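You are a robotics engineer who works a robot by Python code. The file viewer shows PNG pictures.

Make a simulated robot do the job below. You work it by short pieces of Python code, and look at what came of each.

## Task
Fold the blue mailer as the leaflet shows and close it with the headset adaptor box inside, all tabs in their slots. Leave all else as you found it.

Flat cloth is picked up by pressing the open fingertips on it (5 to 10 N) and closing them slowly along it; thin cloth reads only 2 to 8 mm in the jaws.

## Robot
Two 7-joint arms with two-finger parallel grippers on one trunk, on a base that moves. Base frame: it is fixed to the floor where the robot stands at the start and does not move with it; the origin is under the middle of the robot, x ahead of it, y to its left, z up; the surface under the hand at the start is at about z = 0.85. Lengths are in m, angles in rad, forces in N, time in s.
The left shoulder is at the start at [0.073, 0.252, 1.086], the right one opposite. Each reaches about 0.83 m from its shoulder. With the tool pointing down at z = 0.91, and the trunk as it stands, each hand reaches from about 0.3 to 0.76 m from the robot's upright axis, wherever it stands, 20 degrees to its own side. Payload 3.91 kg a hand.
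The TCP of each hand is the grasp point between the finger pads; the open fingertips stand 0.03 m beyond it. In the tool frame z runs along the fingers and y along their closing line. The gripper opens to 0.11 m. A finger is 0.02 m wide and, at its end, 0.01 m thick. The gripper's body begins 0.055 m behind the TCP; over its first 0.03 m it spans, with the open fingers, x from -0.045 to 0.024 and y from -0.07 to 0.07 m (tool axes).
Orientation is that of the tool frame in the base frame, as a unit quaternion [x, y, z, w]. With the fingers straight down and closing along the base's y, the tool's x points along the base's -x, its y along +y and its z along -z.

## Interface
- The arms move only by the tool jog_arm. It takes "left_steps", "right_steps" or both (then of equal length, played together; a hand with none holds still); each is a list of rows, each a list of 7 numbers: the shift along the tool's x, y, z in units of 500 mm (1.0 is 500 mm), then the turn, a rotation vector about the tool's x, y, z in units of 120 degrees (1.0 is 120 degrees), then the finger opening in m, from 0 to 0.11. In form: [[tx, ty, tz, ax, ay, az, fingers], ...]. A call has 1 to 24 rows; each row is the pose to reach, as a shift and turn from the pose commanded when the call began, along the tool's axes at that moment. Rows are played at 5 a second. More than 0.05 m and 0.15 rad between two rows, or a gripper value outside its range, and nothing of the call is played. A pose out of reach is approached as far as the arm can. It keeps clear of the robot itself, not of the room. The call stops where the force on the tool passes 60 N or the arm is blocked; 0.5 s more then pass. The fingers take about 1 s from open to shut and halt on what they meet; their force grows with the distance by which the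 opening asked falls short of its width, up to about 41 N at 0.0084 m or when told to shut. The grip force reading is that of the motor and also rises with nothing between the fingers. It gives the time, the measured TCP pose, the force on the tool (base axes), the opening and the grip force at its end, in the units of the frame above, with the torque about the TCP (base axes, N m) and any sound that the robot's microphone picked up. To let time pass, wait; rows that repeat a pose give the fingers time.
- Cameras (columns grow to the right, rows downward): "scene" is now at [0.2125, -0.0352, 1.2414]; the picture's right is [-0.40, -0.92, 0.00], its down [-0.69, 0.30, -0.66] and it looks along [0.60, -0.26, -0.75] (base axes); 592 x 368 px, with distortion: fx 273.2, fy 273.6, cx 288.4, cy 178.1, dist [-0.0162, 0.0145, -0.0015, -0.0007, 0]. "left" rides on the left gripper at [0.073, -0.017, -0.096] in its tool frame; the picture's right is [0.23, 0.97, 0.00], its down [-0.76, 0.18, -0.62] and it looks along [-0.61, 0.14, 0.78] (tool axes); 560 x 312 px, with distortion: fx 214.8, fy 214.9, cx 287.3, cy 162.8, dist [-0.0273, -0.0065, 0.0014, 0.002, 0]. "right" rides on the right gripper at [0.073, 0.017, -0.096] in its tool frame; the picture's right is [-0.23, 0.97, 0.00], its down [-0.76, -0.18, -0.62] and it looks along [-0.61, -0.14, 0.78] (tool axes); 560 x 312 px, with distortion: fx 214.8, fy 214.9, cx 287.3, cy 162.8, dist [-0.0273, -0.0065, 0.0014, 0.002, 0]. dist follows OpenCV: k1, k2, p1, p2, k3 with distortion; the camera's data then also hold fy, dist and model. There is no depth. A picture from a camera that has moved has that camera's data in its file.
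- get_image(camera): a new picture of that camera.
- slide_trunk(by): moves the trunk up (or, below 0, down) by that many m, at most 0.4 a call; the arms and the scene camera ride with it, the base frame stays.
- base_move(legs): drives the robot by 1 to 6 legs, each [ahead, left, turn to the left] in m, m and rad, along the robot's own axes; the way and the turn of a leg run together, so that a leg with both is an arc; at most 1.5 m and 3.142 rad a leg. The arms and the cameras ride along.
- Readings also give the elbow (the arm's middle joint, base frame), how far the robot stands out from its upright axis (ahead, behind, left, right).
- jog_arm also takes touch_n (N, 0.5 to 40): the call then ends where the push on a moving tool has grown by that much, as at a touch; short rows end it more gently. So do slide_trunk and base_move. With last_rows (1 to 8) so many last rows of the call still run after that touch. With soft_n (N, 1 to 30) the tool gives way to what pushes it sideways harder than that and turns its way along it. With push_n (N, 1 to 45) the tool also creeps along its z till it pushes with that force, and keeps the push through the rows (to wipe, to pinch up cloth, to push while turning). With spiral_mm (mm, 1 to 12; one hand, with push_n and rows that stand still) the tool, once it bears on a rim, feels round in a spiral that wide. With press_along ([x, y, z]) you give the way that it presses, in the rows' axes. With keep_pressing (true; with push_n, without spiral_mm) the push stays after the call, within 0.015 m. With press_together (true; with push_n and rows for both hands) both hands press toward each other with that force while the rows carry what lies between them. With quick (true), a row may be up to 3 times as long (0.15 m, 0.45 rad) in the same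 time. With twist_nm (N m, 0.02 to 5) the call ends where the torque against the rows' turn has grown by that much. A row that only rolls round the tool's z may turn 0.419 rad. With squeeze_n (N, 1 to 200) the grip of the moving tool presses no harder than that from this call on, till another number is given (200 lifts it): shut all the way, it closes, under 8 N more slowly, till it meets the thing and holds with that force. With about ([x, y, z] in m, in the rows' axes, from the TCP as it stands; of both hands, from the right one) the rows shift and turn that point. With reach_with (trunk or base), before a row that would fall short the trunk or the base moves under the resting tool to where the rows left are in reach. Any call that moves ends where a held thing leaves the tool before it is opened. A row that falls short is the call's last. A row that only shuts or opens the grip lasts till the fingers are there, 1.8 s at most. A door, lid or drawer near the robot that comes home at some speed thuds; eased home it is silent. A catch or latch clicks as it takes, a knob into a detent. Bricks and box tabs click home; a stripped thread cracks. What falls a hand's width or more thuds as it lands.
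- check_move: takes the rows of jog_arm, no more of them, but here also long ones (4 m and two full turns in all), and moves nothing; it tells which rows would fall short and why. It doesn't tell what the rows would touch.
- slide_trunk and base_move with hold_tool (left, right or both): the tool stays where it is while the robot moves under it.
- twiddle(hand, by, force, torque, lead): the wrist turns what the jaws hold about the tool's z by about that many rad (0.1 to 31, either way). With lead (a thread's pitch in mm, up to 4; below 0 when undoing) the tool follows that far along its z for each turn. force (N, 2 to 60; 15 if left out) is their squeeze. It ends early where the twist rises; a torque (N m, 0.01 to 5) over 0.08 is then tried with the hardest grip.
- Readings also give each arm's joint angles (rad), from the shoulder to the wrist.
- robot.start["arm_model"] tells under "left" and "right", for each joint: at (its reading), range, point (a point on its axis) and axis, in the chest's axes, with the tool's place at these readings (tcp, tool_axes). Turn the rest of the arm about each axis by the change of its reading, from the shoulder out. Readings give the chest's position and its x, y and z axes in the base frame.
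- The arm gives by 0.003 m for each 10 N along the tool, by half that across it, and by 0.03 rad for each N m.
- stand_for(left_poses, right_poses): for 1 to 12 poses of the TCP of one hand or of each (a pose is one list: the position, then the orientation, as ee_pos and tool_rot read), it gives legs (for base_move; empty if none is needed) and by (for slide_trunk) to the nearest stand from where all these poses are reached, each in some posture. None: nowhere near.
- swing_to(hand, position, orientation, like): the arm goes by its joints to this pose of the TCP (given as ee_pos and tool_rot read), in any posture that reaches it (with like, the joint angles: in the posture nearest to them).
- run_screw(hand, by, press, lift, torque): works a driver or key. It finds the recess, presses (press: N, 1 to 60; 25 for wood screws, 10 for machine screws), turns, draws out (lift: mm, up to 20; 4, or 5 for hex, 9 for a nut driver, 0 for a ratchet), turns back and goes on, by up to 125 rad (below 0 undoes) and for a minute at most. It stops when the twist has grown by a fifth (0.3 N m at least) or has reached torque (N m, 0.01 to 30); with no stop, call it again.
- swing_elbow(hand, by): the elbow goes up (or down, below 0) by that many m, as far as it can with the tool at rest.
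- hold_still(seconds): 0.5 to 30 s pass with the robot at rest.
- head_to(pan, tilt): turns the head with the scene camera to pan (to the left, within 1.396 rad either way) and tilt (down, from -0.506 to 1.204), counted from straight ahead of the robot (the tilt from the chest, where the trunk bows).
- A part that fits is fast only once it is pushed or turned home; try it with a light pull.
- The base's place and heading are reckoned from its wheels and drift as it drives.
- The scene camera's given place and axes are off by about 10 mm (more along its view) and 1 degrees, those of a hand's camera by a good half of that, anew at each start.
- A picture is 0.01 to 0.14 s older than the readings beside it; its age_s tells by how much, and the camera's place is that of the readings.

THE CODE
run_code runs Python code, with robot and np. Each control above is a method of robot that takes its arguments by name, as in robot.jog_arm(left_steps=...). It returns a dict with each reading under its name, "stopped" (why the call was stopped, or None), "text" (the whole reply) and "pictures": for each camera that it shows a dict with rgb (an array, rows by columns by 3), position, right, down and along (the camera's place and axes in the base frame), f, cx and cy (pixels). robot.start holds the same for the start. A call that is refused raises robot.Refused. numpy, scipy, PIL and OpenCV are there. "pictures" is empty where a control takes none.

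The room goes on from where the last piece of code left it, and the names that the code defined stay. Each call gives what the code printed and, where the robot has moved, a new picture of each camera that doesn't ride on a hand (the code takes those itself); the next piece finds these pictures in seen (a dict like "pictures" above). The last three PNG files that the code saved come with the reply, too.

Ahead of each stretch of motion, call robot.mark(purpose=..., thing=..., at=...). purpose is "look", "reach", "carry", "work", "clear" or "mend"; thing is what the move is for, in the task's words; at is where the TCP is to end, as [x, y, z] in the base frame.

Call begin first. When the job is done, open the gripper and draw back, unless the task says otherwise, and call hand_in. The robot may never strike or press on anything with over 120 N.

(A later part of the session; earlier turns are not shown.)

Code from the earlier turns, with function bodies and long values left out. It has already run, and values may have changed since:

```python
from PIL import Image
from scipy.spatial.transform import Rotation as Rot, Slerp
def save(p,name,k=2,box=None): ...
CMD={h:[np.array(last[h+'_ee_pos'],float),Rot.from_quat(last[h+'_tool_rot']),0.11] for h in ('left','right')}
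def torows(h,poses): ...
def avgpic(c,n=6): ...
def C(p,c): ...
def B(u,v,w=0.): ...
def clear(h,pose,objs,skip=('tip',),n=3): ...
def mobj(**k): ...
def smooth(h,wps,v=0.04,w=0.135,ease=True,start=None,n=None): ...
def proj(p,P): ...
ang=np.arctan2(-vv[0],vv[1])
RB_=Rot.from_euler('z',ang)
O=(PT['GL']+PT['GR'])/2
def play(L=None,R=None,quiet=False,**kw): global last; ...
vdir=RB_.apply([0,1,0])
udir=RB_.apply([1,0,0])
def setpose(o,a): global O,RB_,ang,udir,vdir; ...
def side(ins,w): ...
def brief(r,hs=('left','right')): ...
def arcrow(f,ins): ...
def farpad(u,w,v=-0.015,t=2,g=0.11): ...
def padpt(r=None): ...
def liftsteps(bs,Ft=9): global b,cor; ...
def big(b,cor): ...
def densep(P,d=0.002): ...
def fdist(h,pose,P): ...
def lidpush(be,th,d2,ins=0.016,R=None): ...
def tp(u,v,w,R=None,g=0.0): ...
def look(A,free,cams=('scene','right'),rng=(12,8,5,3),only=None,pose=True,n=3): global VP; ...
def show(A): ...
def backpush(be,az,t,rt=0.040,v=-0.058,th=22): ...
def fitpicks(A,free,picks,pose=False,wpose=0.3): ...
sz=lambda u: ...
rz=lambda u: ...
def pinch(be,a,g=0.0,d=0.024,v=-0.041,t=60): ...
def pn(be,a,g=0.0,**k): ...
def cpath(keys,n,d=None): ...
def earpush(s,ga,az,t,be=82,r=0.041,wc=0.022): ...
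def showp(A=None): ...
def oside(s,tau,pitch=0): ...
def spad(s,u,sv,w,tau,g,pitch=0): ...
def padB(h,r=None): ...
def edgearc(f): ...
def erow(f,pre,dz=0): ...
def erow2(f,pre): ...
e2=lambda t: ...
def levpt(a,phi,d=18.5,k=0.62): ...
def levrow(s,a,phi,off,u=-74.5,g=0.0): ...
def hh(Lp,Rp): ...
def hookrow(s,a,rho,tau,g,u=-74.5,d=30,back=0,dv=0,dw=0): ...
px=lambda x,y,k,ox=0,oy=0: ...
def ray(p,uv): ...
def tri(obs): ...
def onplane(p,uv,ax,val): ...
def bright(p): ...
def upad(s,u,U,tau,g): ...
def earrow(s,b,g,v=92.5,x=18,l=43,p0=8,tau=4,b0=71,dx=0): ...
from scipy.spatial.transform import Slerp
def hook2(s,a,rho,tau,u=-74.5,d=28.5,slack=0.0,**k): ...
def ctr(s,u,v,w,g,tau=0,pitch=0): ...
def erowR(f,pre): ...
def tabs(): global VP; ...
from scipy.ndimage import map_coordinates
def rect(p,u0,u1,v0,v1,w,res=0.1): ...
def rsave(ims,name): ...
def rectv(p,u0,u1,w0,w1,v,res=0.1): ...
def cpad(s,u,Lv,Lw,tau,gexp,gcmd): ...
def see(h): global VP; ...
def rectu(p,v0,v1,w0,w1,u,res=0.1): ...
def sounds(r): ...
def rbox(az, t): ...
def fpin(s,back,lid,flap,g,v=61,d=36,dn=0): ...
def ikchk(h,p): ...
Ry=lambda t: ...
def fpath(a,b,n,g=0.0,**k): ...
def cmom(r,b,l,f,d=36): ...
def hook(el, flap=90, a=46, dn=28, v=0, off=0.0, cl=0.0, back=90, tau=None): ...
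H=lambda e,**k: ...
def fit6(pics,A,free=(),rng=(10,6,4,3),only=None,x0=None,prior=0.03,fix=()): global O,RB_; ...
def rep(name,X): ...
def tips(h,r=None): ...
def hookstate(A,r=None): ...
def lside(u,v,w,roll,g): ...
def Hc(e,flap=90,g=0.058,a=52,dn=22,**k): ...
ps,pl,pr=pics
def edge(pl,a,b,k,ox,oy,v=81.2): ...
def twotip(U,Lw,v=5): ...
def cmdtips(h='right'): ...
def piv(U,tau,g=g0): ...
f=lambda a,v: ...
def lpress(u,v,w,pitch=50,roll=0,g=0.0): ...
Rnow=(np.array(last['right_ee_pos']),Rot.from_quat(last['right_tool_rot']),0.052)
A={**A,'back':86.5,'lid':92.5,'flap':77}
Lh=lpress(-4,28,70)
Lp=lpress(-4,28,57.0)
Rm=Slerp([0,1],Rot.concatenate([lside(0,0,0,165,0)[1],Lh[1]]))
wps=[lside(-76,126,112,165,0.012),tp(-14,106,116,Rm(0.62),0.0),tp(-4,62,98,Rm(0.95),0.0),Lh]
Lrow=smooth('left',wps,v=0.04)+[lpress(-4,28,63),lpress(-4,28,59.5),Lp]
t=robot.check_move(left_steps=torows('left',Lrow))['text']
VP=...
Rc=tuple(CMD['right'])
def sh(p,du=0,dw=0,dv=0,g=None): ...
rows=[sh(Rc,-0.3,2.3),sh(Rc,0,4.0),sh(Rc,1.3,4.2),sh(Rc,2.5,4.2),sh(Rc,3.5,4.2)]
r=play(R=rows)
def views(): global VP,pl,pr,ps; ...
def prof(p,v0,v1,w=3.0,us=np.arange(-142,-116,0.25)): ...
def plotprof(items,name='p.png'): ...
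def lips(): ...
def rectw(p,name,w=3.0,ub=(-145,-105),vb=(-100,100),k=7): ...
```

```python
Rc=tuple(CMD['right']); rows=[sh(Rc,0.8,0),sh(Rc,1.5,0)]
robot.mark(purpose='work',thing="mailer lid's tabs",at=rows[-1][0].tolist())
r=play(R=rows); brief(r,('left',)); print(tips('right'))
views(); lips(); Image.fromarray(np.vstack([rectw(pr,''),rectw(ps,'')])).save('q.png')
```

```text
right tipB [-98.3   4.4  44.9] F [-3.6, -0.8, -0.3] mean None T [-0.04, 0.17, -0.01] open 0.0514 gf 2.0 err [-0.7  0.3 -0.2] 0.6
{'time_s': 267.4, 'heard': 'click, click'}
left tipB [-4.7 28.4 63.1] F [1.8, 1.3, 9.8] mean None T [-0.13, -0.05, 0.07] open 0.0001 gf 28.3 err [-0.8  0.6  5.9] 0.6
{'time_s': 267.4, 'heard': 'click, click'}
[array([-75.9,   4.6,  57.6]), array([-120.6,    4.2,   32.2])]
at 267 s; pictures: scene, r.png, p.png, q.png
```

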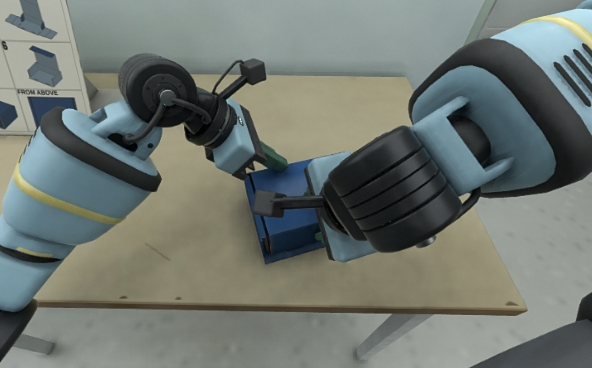

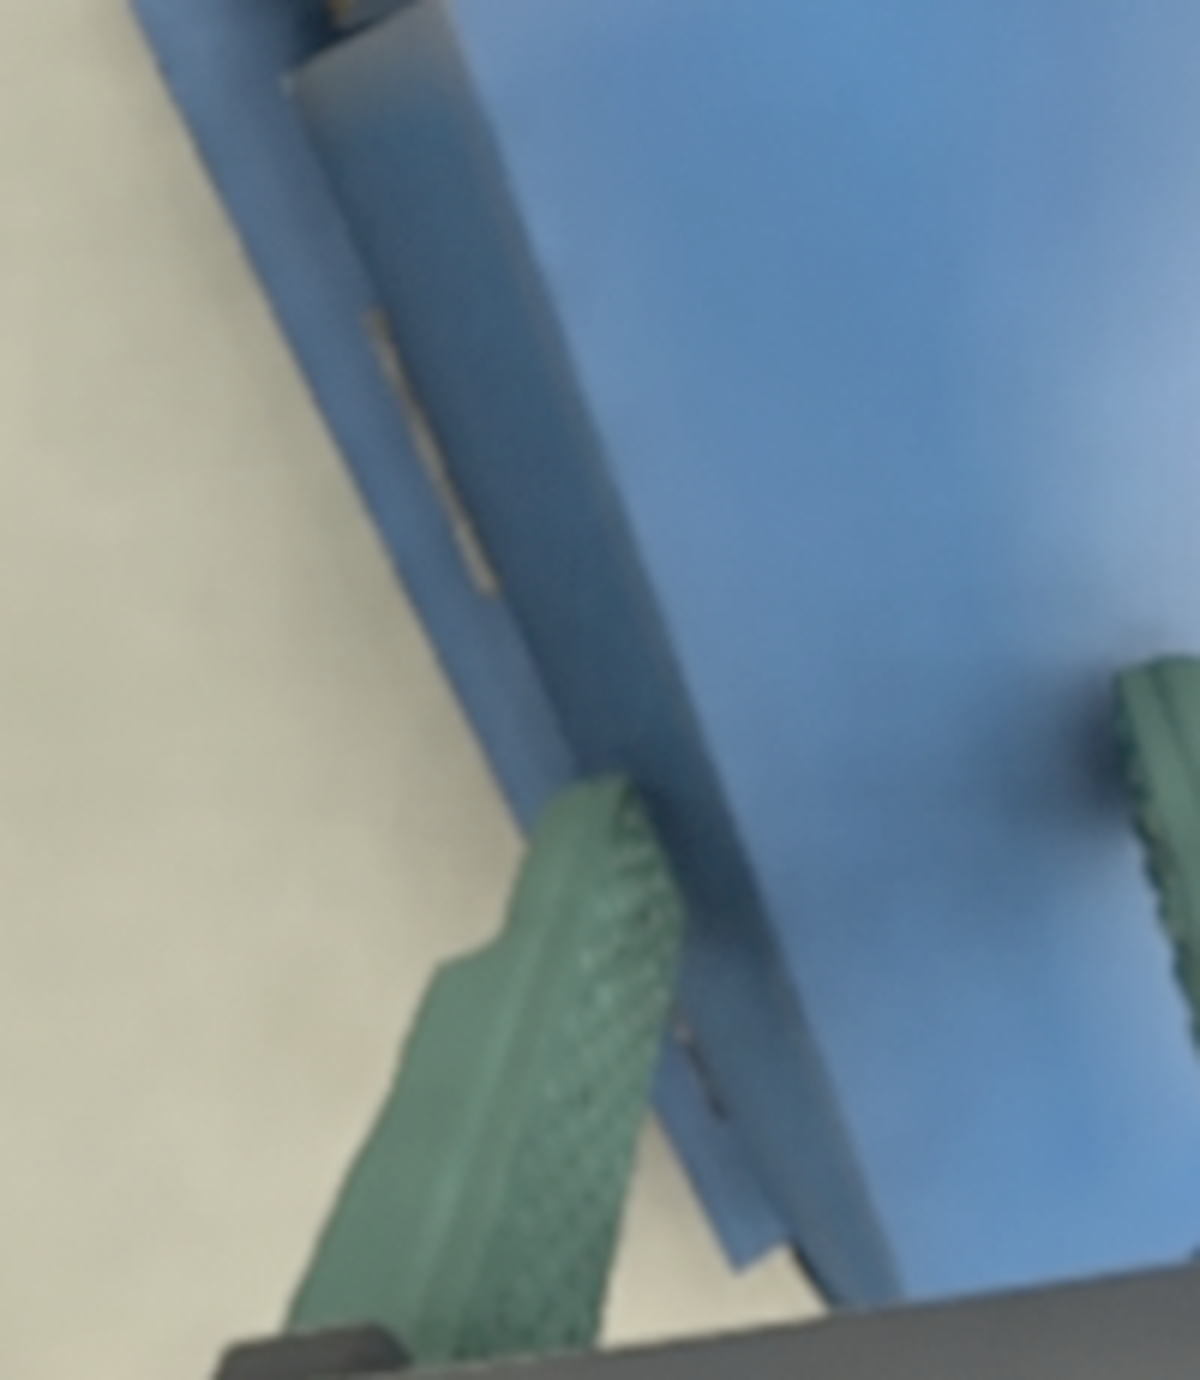

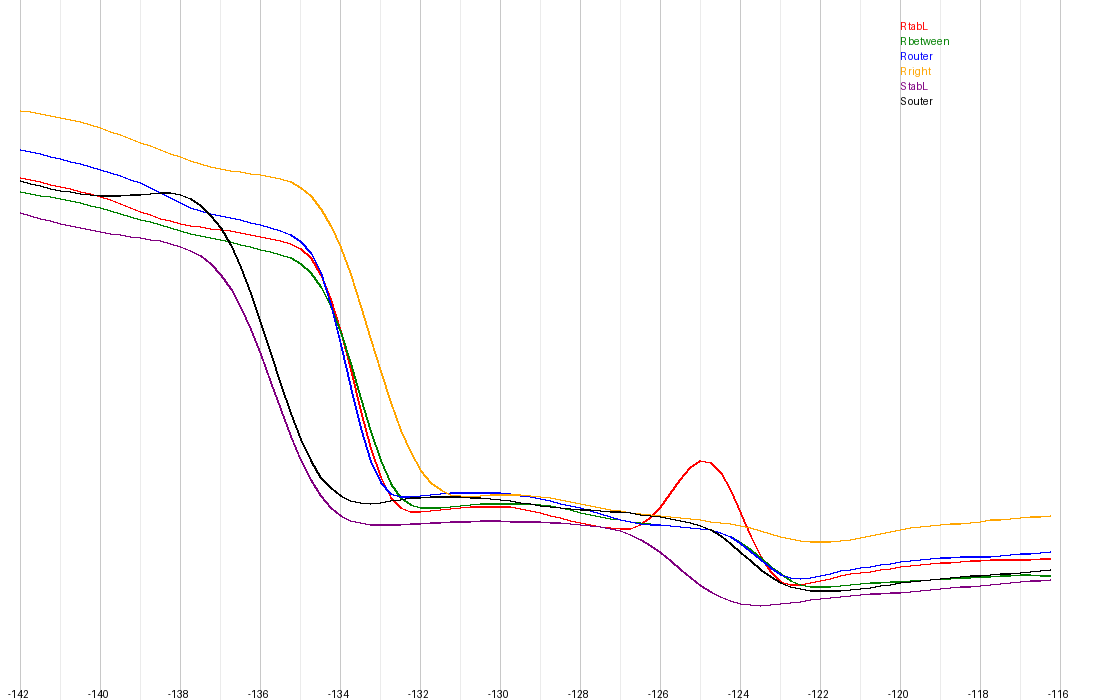

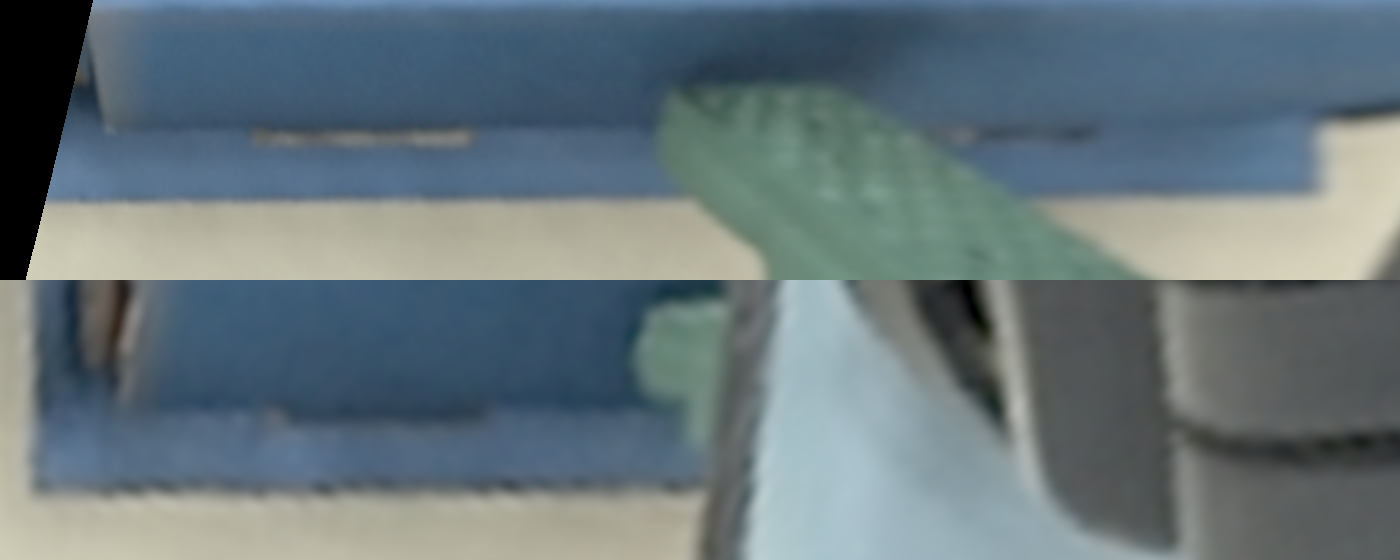

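```python
Rc=tuple(CMD['right']); rows=[sh(Rc,-1.2,-2.5),sh(Rc,-1.5,-5.5),sh(Rc,-1.5,-8.5),sh(Rc,-1.5,-11)]
t=robot.check_move(right_steps=torows('right',rows))['text']; print(t)
robot.mark(purpose='work',thing="mailer lid's tabs",at=rows[-1][0].tolist())
r=play(R=rows); brief(r,('left',)); print(tips('right'),[k for k in r if 'reach' in k])
views(); Image.fromarray(np.vstack([rectw(pr,''),rectw(ps,'')])).save('q.png')
```

```text
every row is in reach
right tipB [-100.2    6.    42. ] F [-6.4, 0.9, 17.0] mean None T [-0.04, -0.36, -0.11] open 0.0522 gf 3.8 err [-1.9  1.9  7.5] 1.2
{'time_s': 268.5}
left tipB [-5.1 28.3 62.6] F [1.4, -0.7, 7.7] mean None T [-0.07, -0.03, 0.01] open 0.0001 gf 28.1 err [-1.3  0.5  5.4] 0.6
{'time_s': 268.5}
[array([-77.9,   6.1,  55.5]), array([-122.6,    6. ,   28.5])] []
at 269 s; pictures: scene, s.png, r.png, q.png
```

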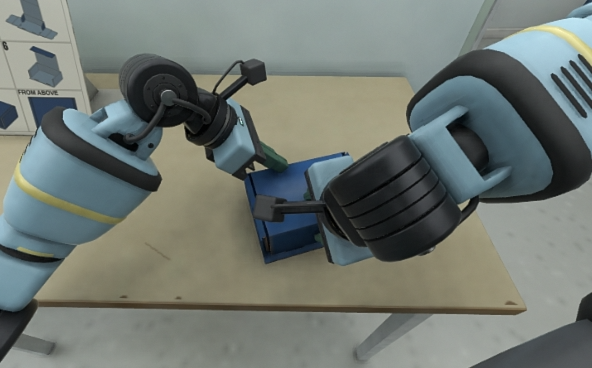

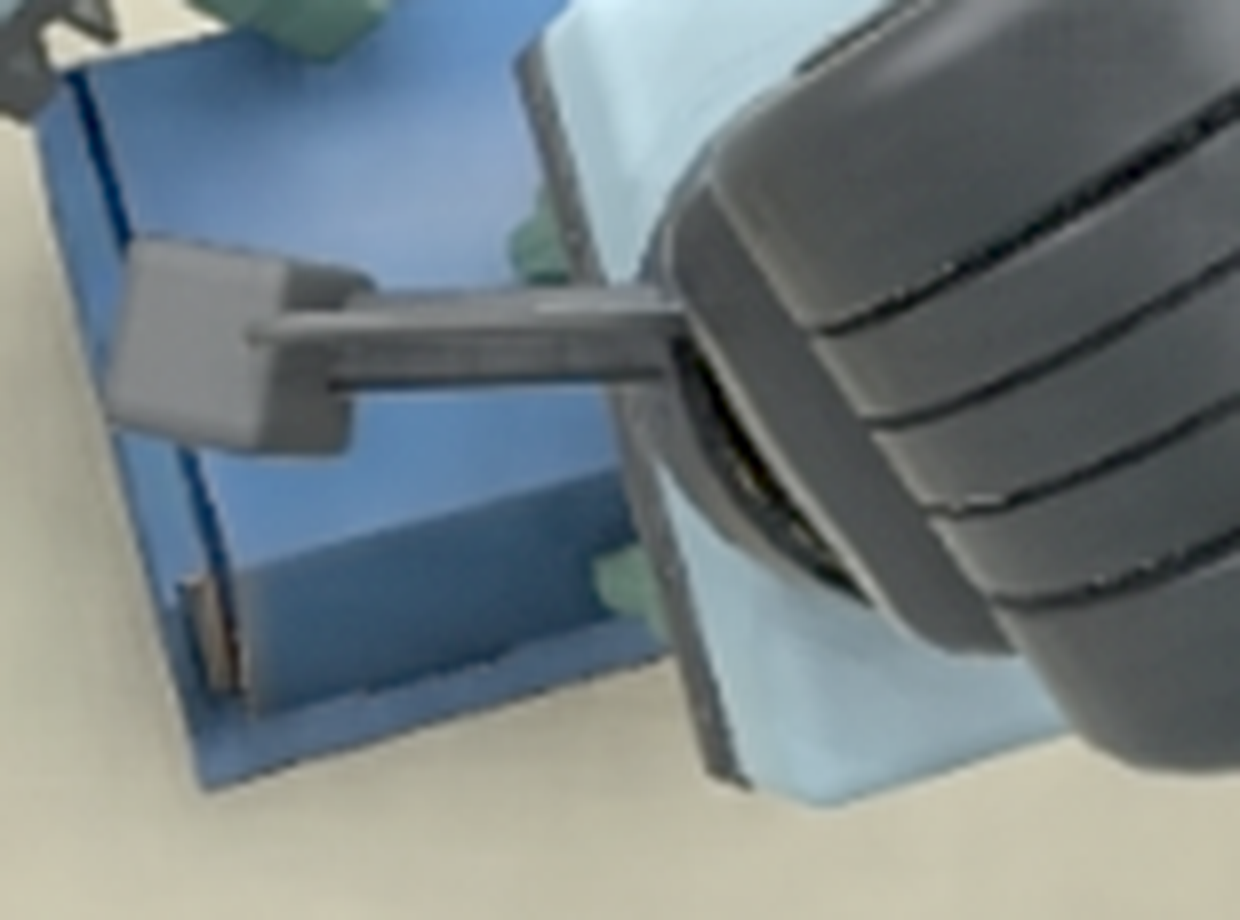

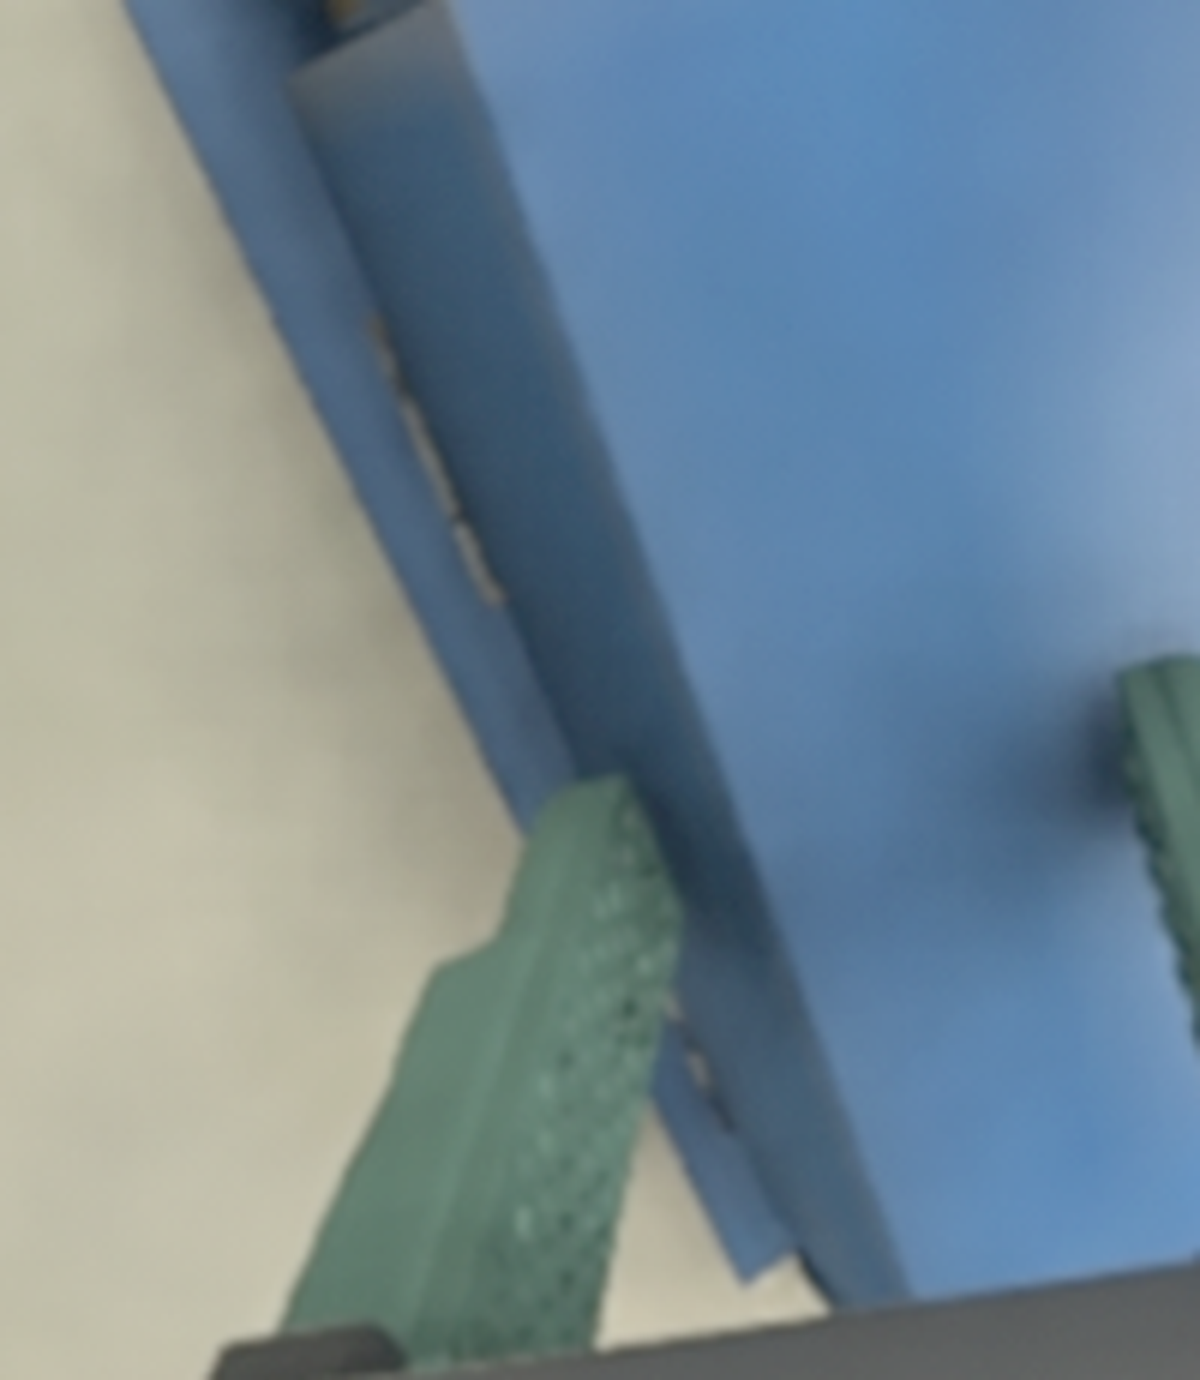

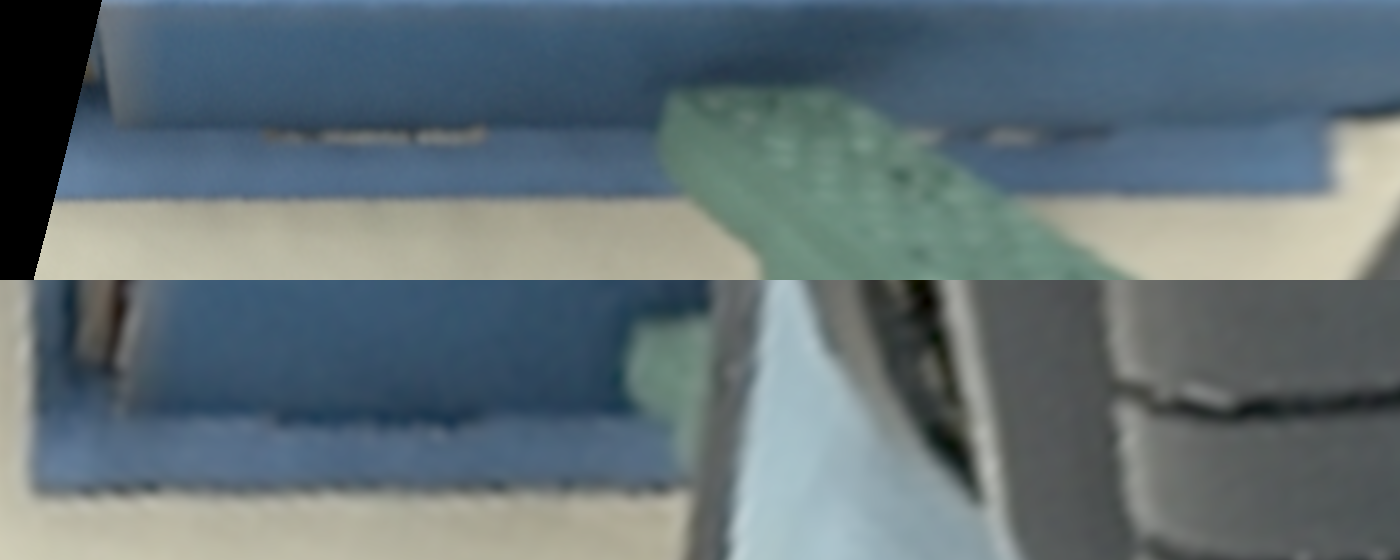

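```python
Rc=tuple(CMD['right']); Lc=tuple(CMD['left'])
r1=sh(Rc,-2.0,7.0); r2=sh(Rc,-2.5,11,g=0.066)
U=np.array(cmdtips()[0])[[0,2]]
Rend=twotip((-84,135),np.array((-84,135))-66*e2(14),v=-10)
Rmid=twotip((-77,85),np.array((-77,85))-66*e2(23),v=3)
Rrow=[r1,r2]+smooth('right',[Rmid,Rend],start=r2,v=0.03)
Lend=lpress(-4,90,135,50,0,0.03)
Lrow=[Lc]*3+[sh(Lc,0,7)]+smooth('left',[lpress(-4,38,85),Lend],start=sh(Lc,0,7),v=0.035)
n=max(len(Lrow),len(Rrow)); Lrow+=[Lrow[-1]]*(n-len(Lrow)); Rrow+=[Rrow[-1]]*(n-len(Rrow))
ob=mobj(**{**A,'back':86.5,'lid':94.5,'flap':85})
for lp,rp in zip(Lrow,Rrow): print(round(hh(lp,rp)),clear('right',rp,{k:ob[k] for k in ('lid','flap')},skip=(),n=2))
t=robot.check_move(left_steps=torows('left',Lrow),right_steps=torows('right',Rrow))['text']; print(t)
if t.startswith('every'):
    robot.mark(purpose='clear',thing='blue mailer',at=Rend[0].tolist())
    r=play(L=Lrow,R=Rrow); print([k for k in r if 'reach' in k])
    VP={c:avgpic(c,5) for c in ('scene','left','right')}; ps,pl,pr=[C(VP[c],c) for c in VP]
    save(bright(VP['scene']),'s.png',7,(230,135,405,280)); save(bright(VP['right']),'r.png',2.5); save(bright(VP['left']),'l.png',2.5)
```

```text
39 [(1, 'tip-', 'flap'), (3, 'tip+', 'lid')]
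40 [(8, 'tip-', 'flap'), (9, 'tip+', 'lid')]
35 [(12, 'tip-', 'flap'), (15, 'tip-', 'lid')]
31 [(30, 'tip-', 'flap'), (30, 'tip-', 'lid')]
34 [(58, 'tip-', 'flap'), (58, 'tip-', 'lid')]
37 [(72, 'tip-', 'flap'), (72, 'tip-', 'lid')]
40 [(72, 'tip-', 'flap'), (72, 'tip-', 'lid')]
44 [(72, 'tip-', 'flap'), (72, 'tip-', 'lid')]
every row is in reach
left tipB [ -6.1  91.  132.7] F [0.3, -0.2, 0.3] mean None T [-0.03, -0.01, 0.01] open 0.0306 gf 0.0 err [-2.   1.1 -2.4] 0.2
right tipB [-115.2   -6.   128.2] F [-0.2, 0.5, 0.4] mean None T [-0.03, 0.03, 0.0] open 0.0661 gf 0.1 err [0.8 4.  1.2] 0.2
{'time_s': 270.6}
[]
at 271 s; pictures: scene, s.png, r.png, l.png
```

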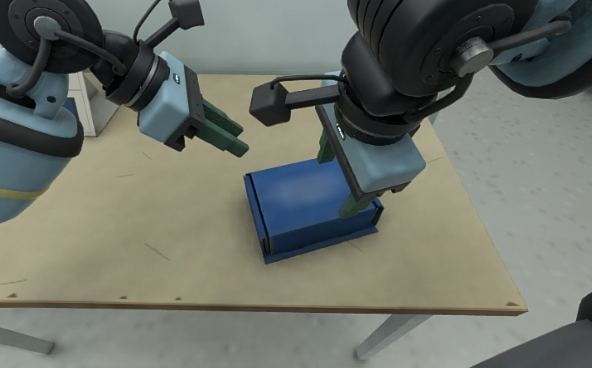

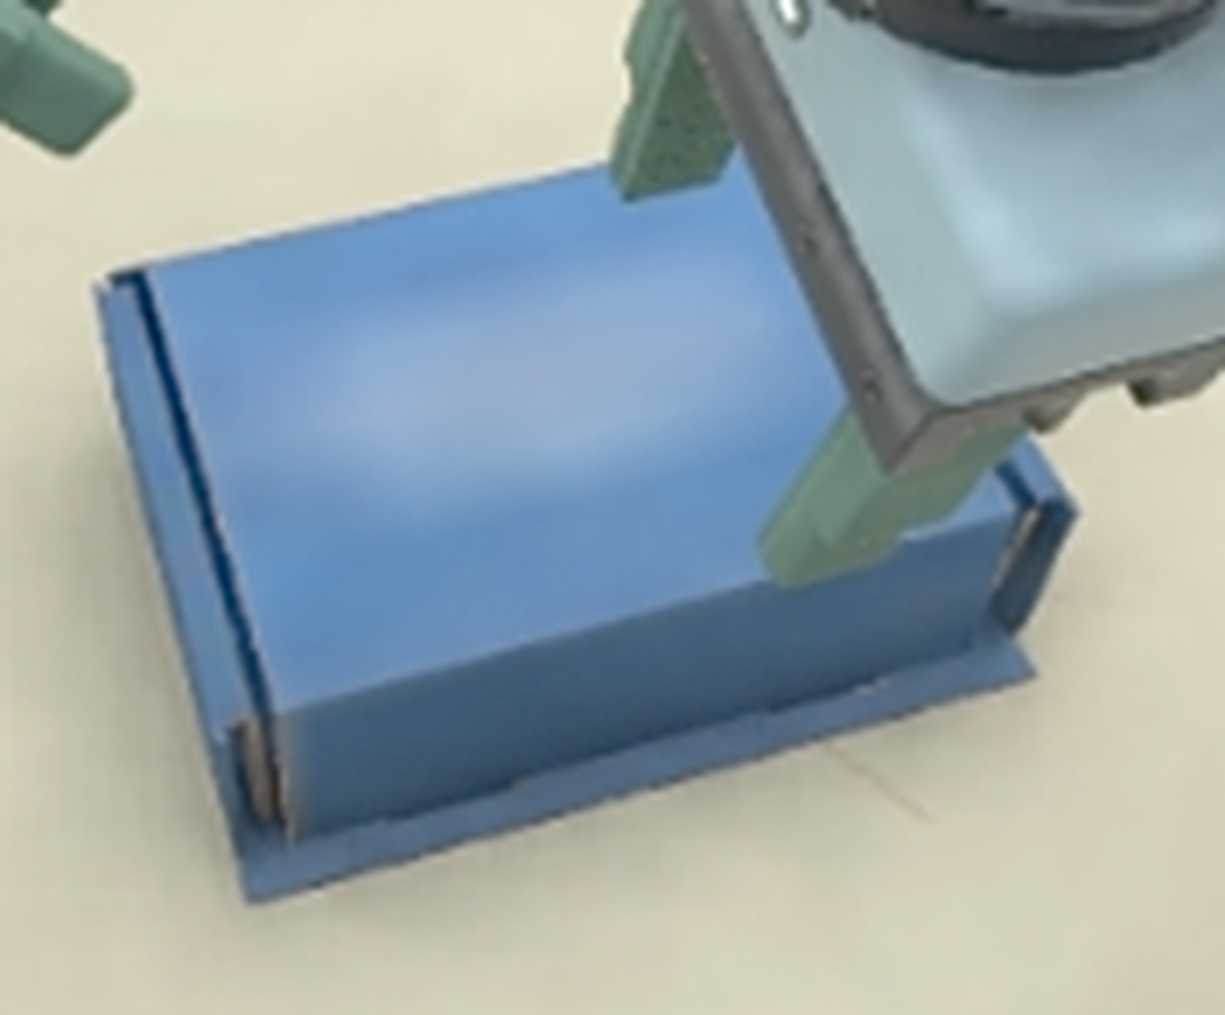

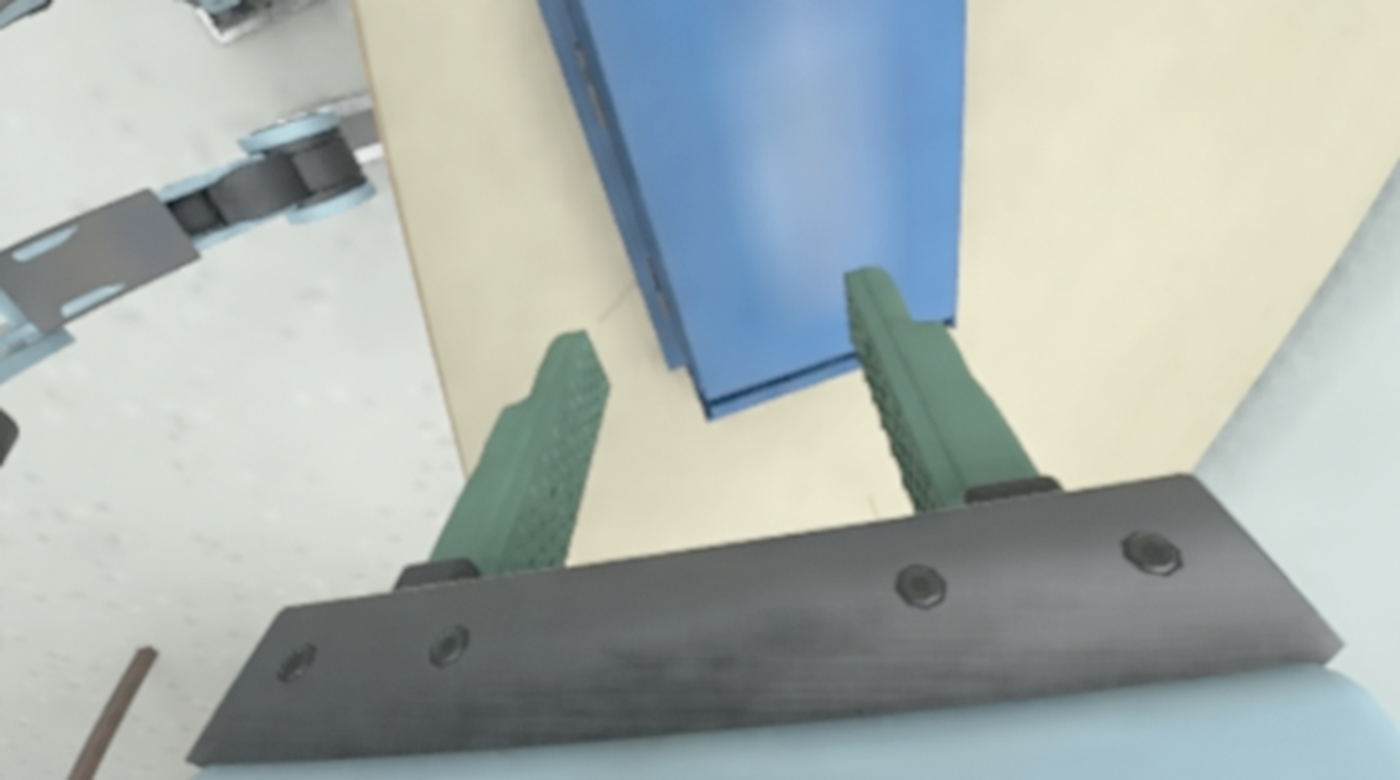

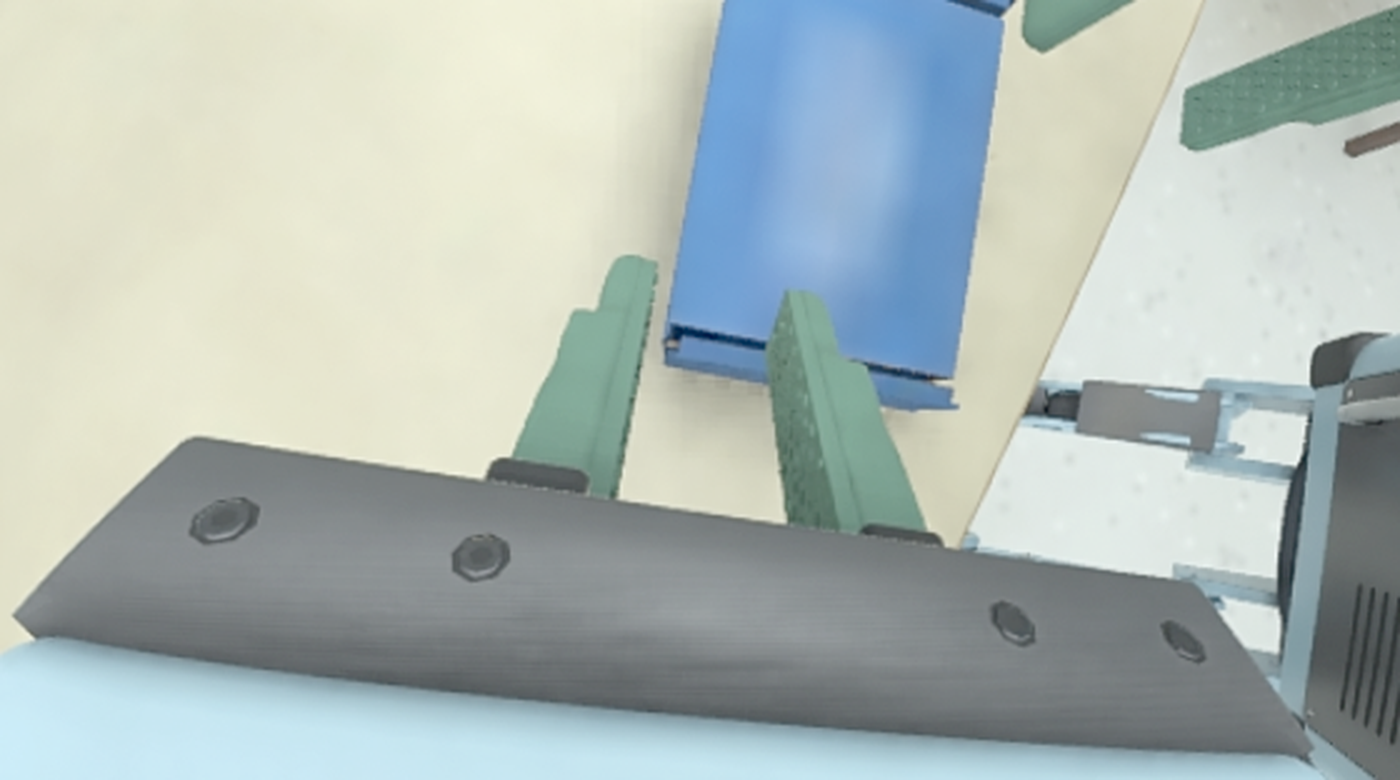

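```python
Rc=tuple(CMD['right']); Lc=tuple(CMD['left'])
Re=sh(Rc,0,55,-175,g=0.09); Le=sh(Lc,-40,45,110,g=0.09)
Rrow=smooth('right',[Re],v=0.04); Lrow=smooth('left',[Le],v=0.04,n=len(Rrow))
t=robot.check_move(left_steps=torows('left',Lrow),right_steps=torows('right',Rrow))['text']; print(t)
if t.startswith('every'):
    robot.mark(purpose='clear',thing='blue mailer',at=Re[0].tolist())
    r=play(L=Lrow,R=Rrow)
    before=avgpic('scene',4)
    r=robot.hold_still(seconds=3); print(r.get('heard'))
    VP={c:avgpic(c,5) for c in ('scene',)}
    d=np.abs(VP['scene']['rgb'].astype(float)-before['rgb'].astype(float))[140:280,230:400]; print('change over the wait',d.mean().round(2),d.max())
    save(bright(VP['scene']),'s.png',7,(230,135,405,280)); save(VP['scene'],'now.png',2); save(robot.start['pictures']['scene'],'start.png',2)
```

```text
every row is in reach
left tipB [-47.7 200.6 179. ] F [0.7, 0.4, -0.1] mean None T [0.01, 0.02, 0.0] open 0.0905 gf 0.0 err [-3.7  0.7 -1.1] 0.3
right tipB [-114.5 -185.2  180.9] F [0.0, -0.5, 0.0] mean None T [0.01, 0.01, 0.0] open 0.0926 gf 0.0 err [ 1.6 -0.5 -1.1] 0.7
{'time_s': 272.4}
None
change over the wait 0.81 22.0
at 275 s; pictures: scene, s.png, now.png, start.png
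```

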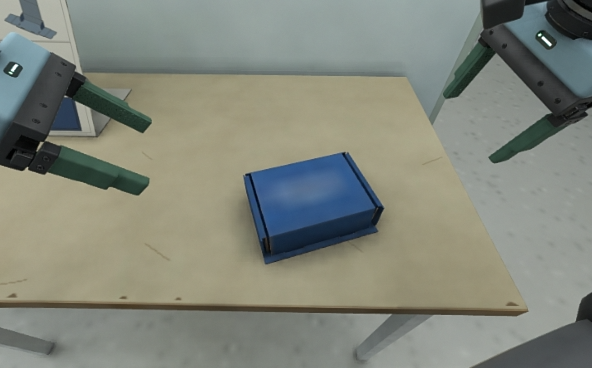

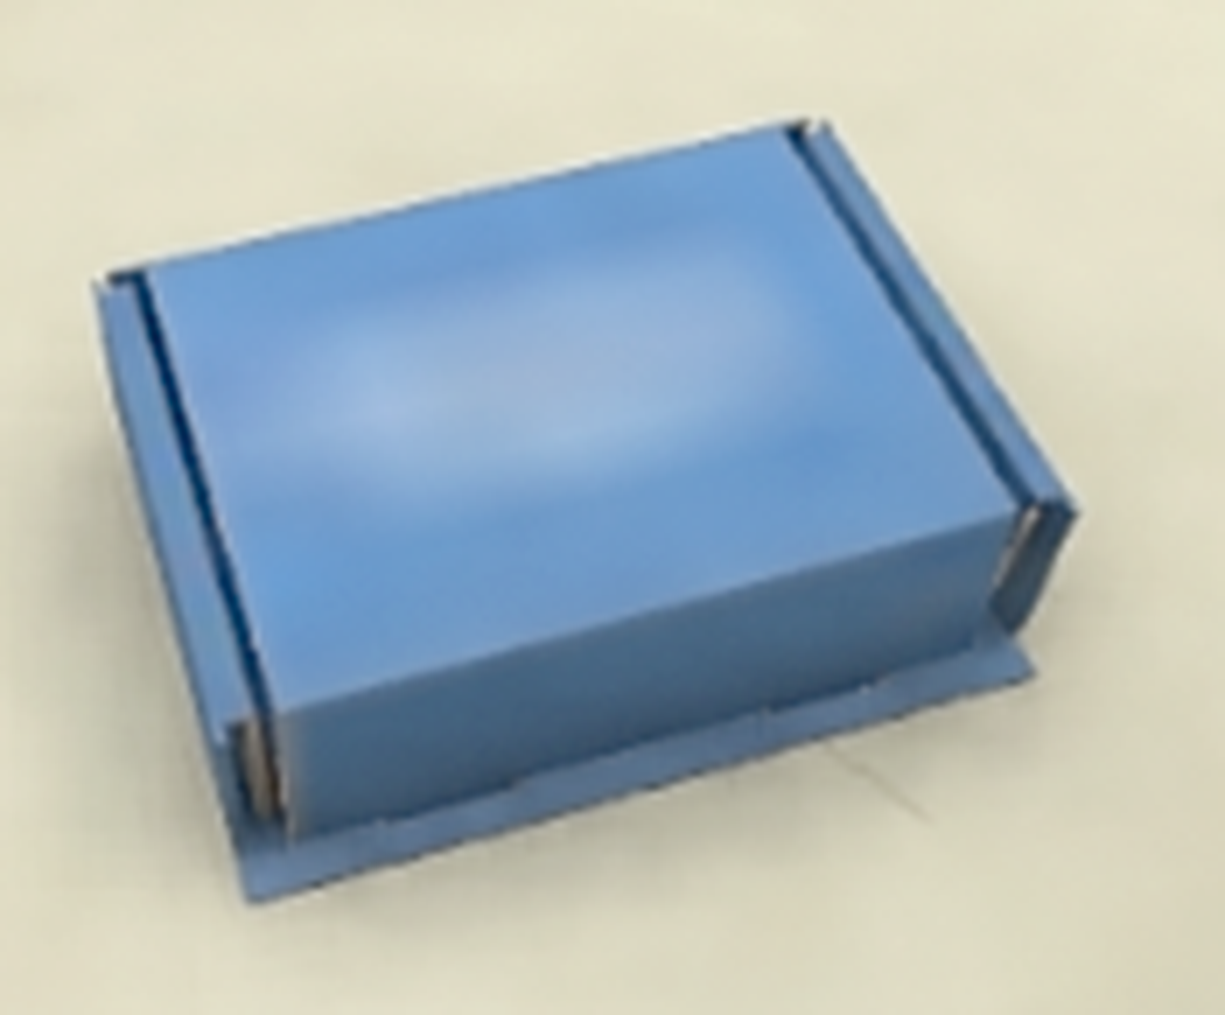

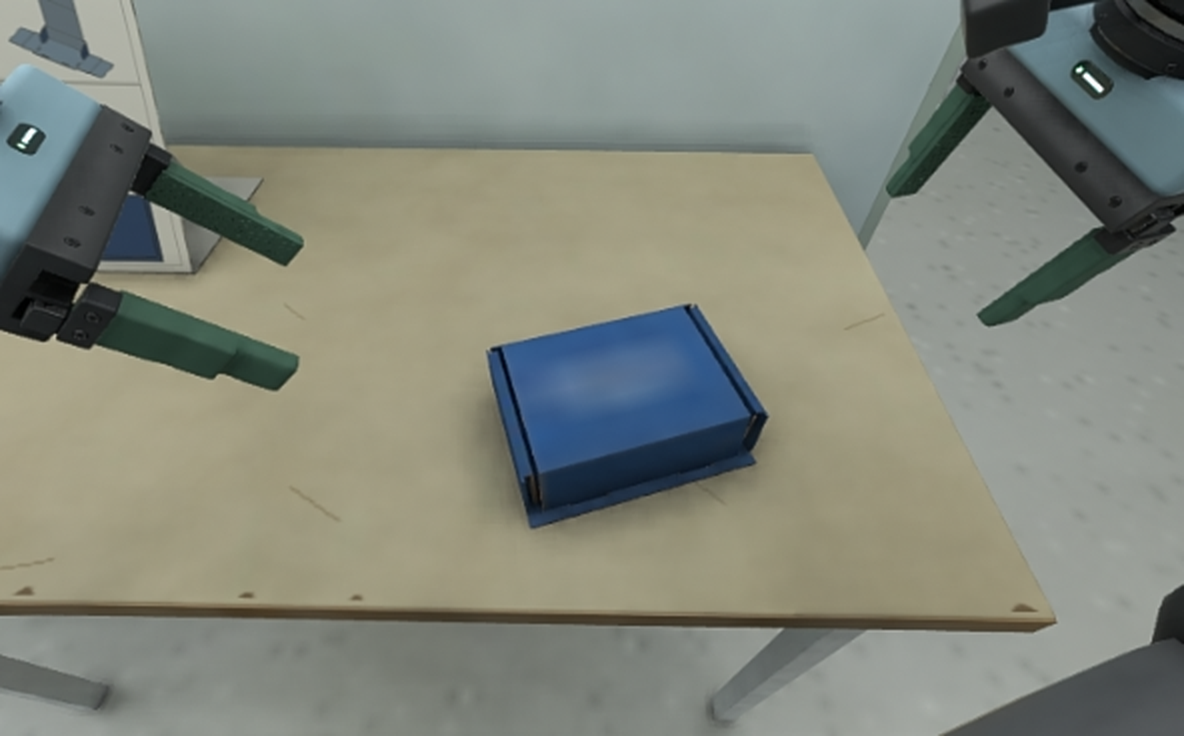

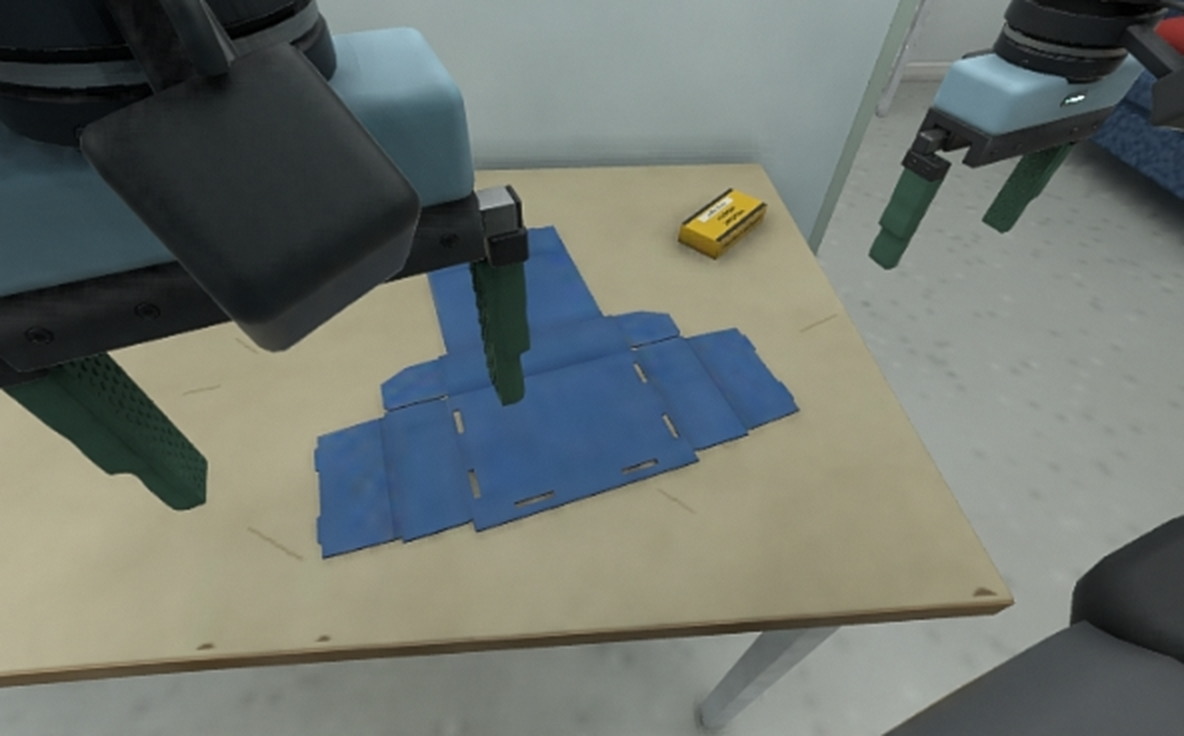

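Request:
hand_in()

```text
Handed in.
```

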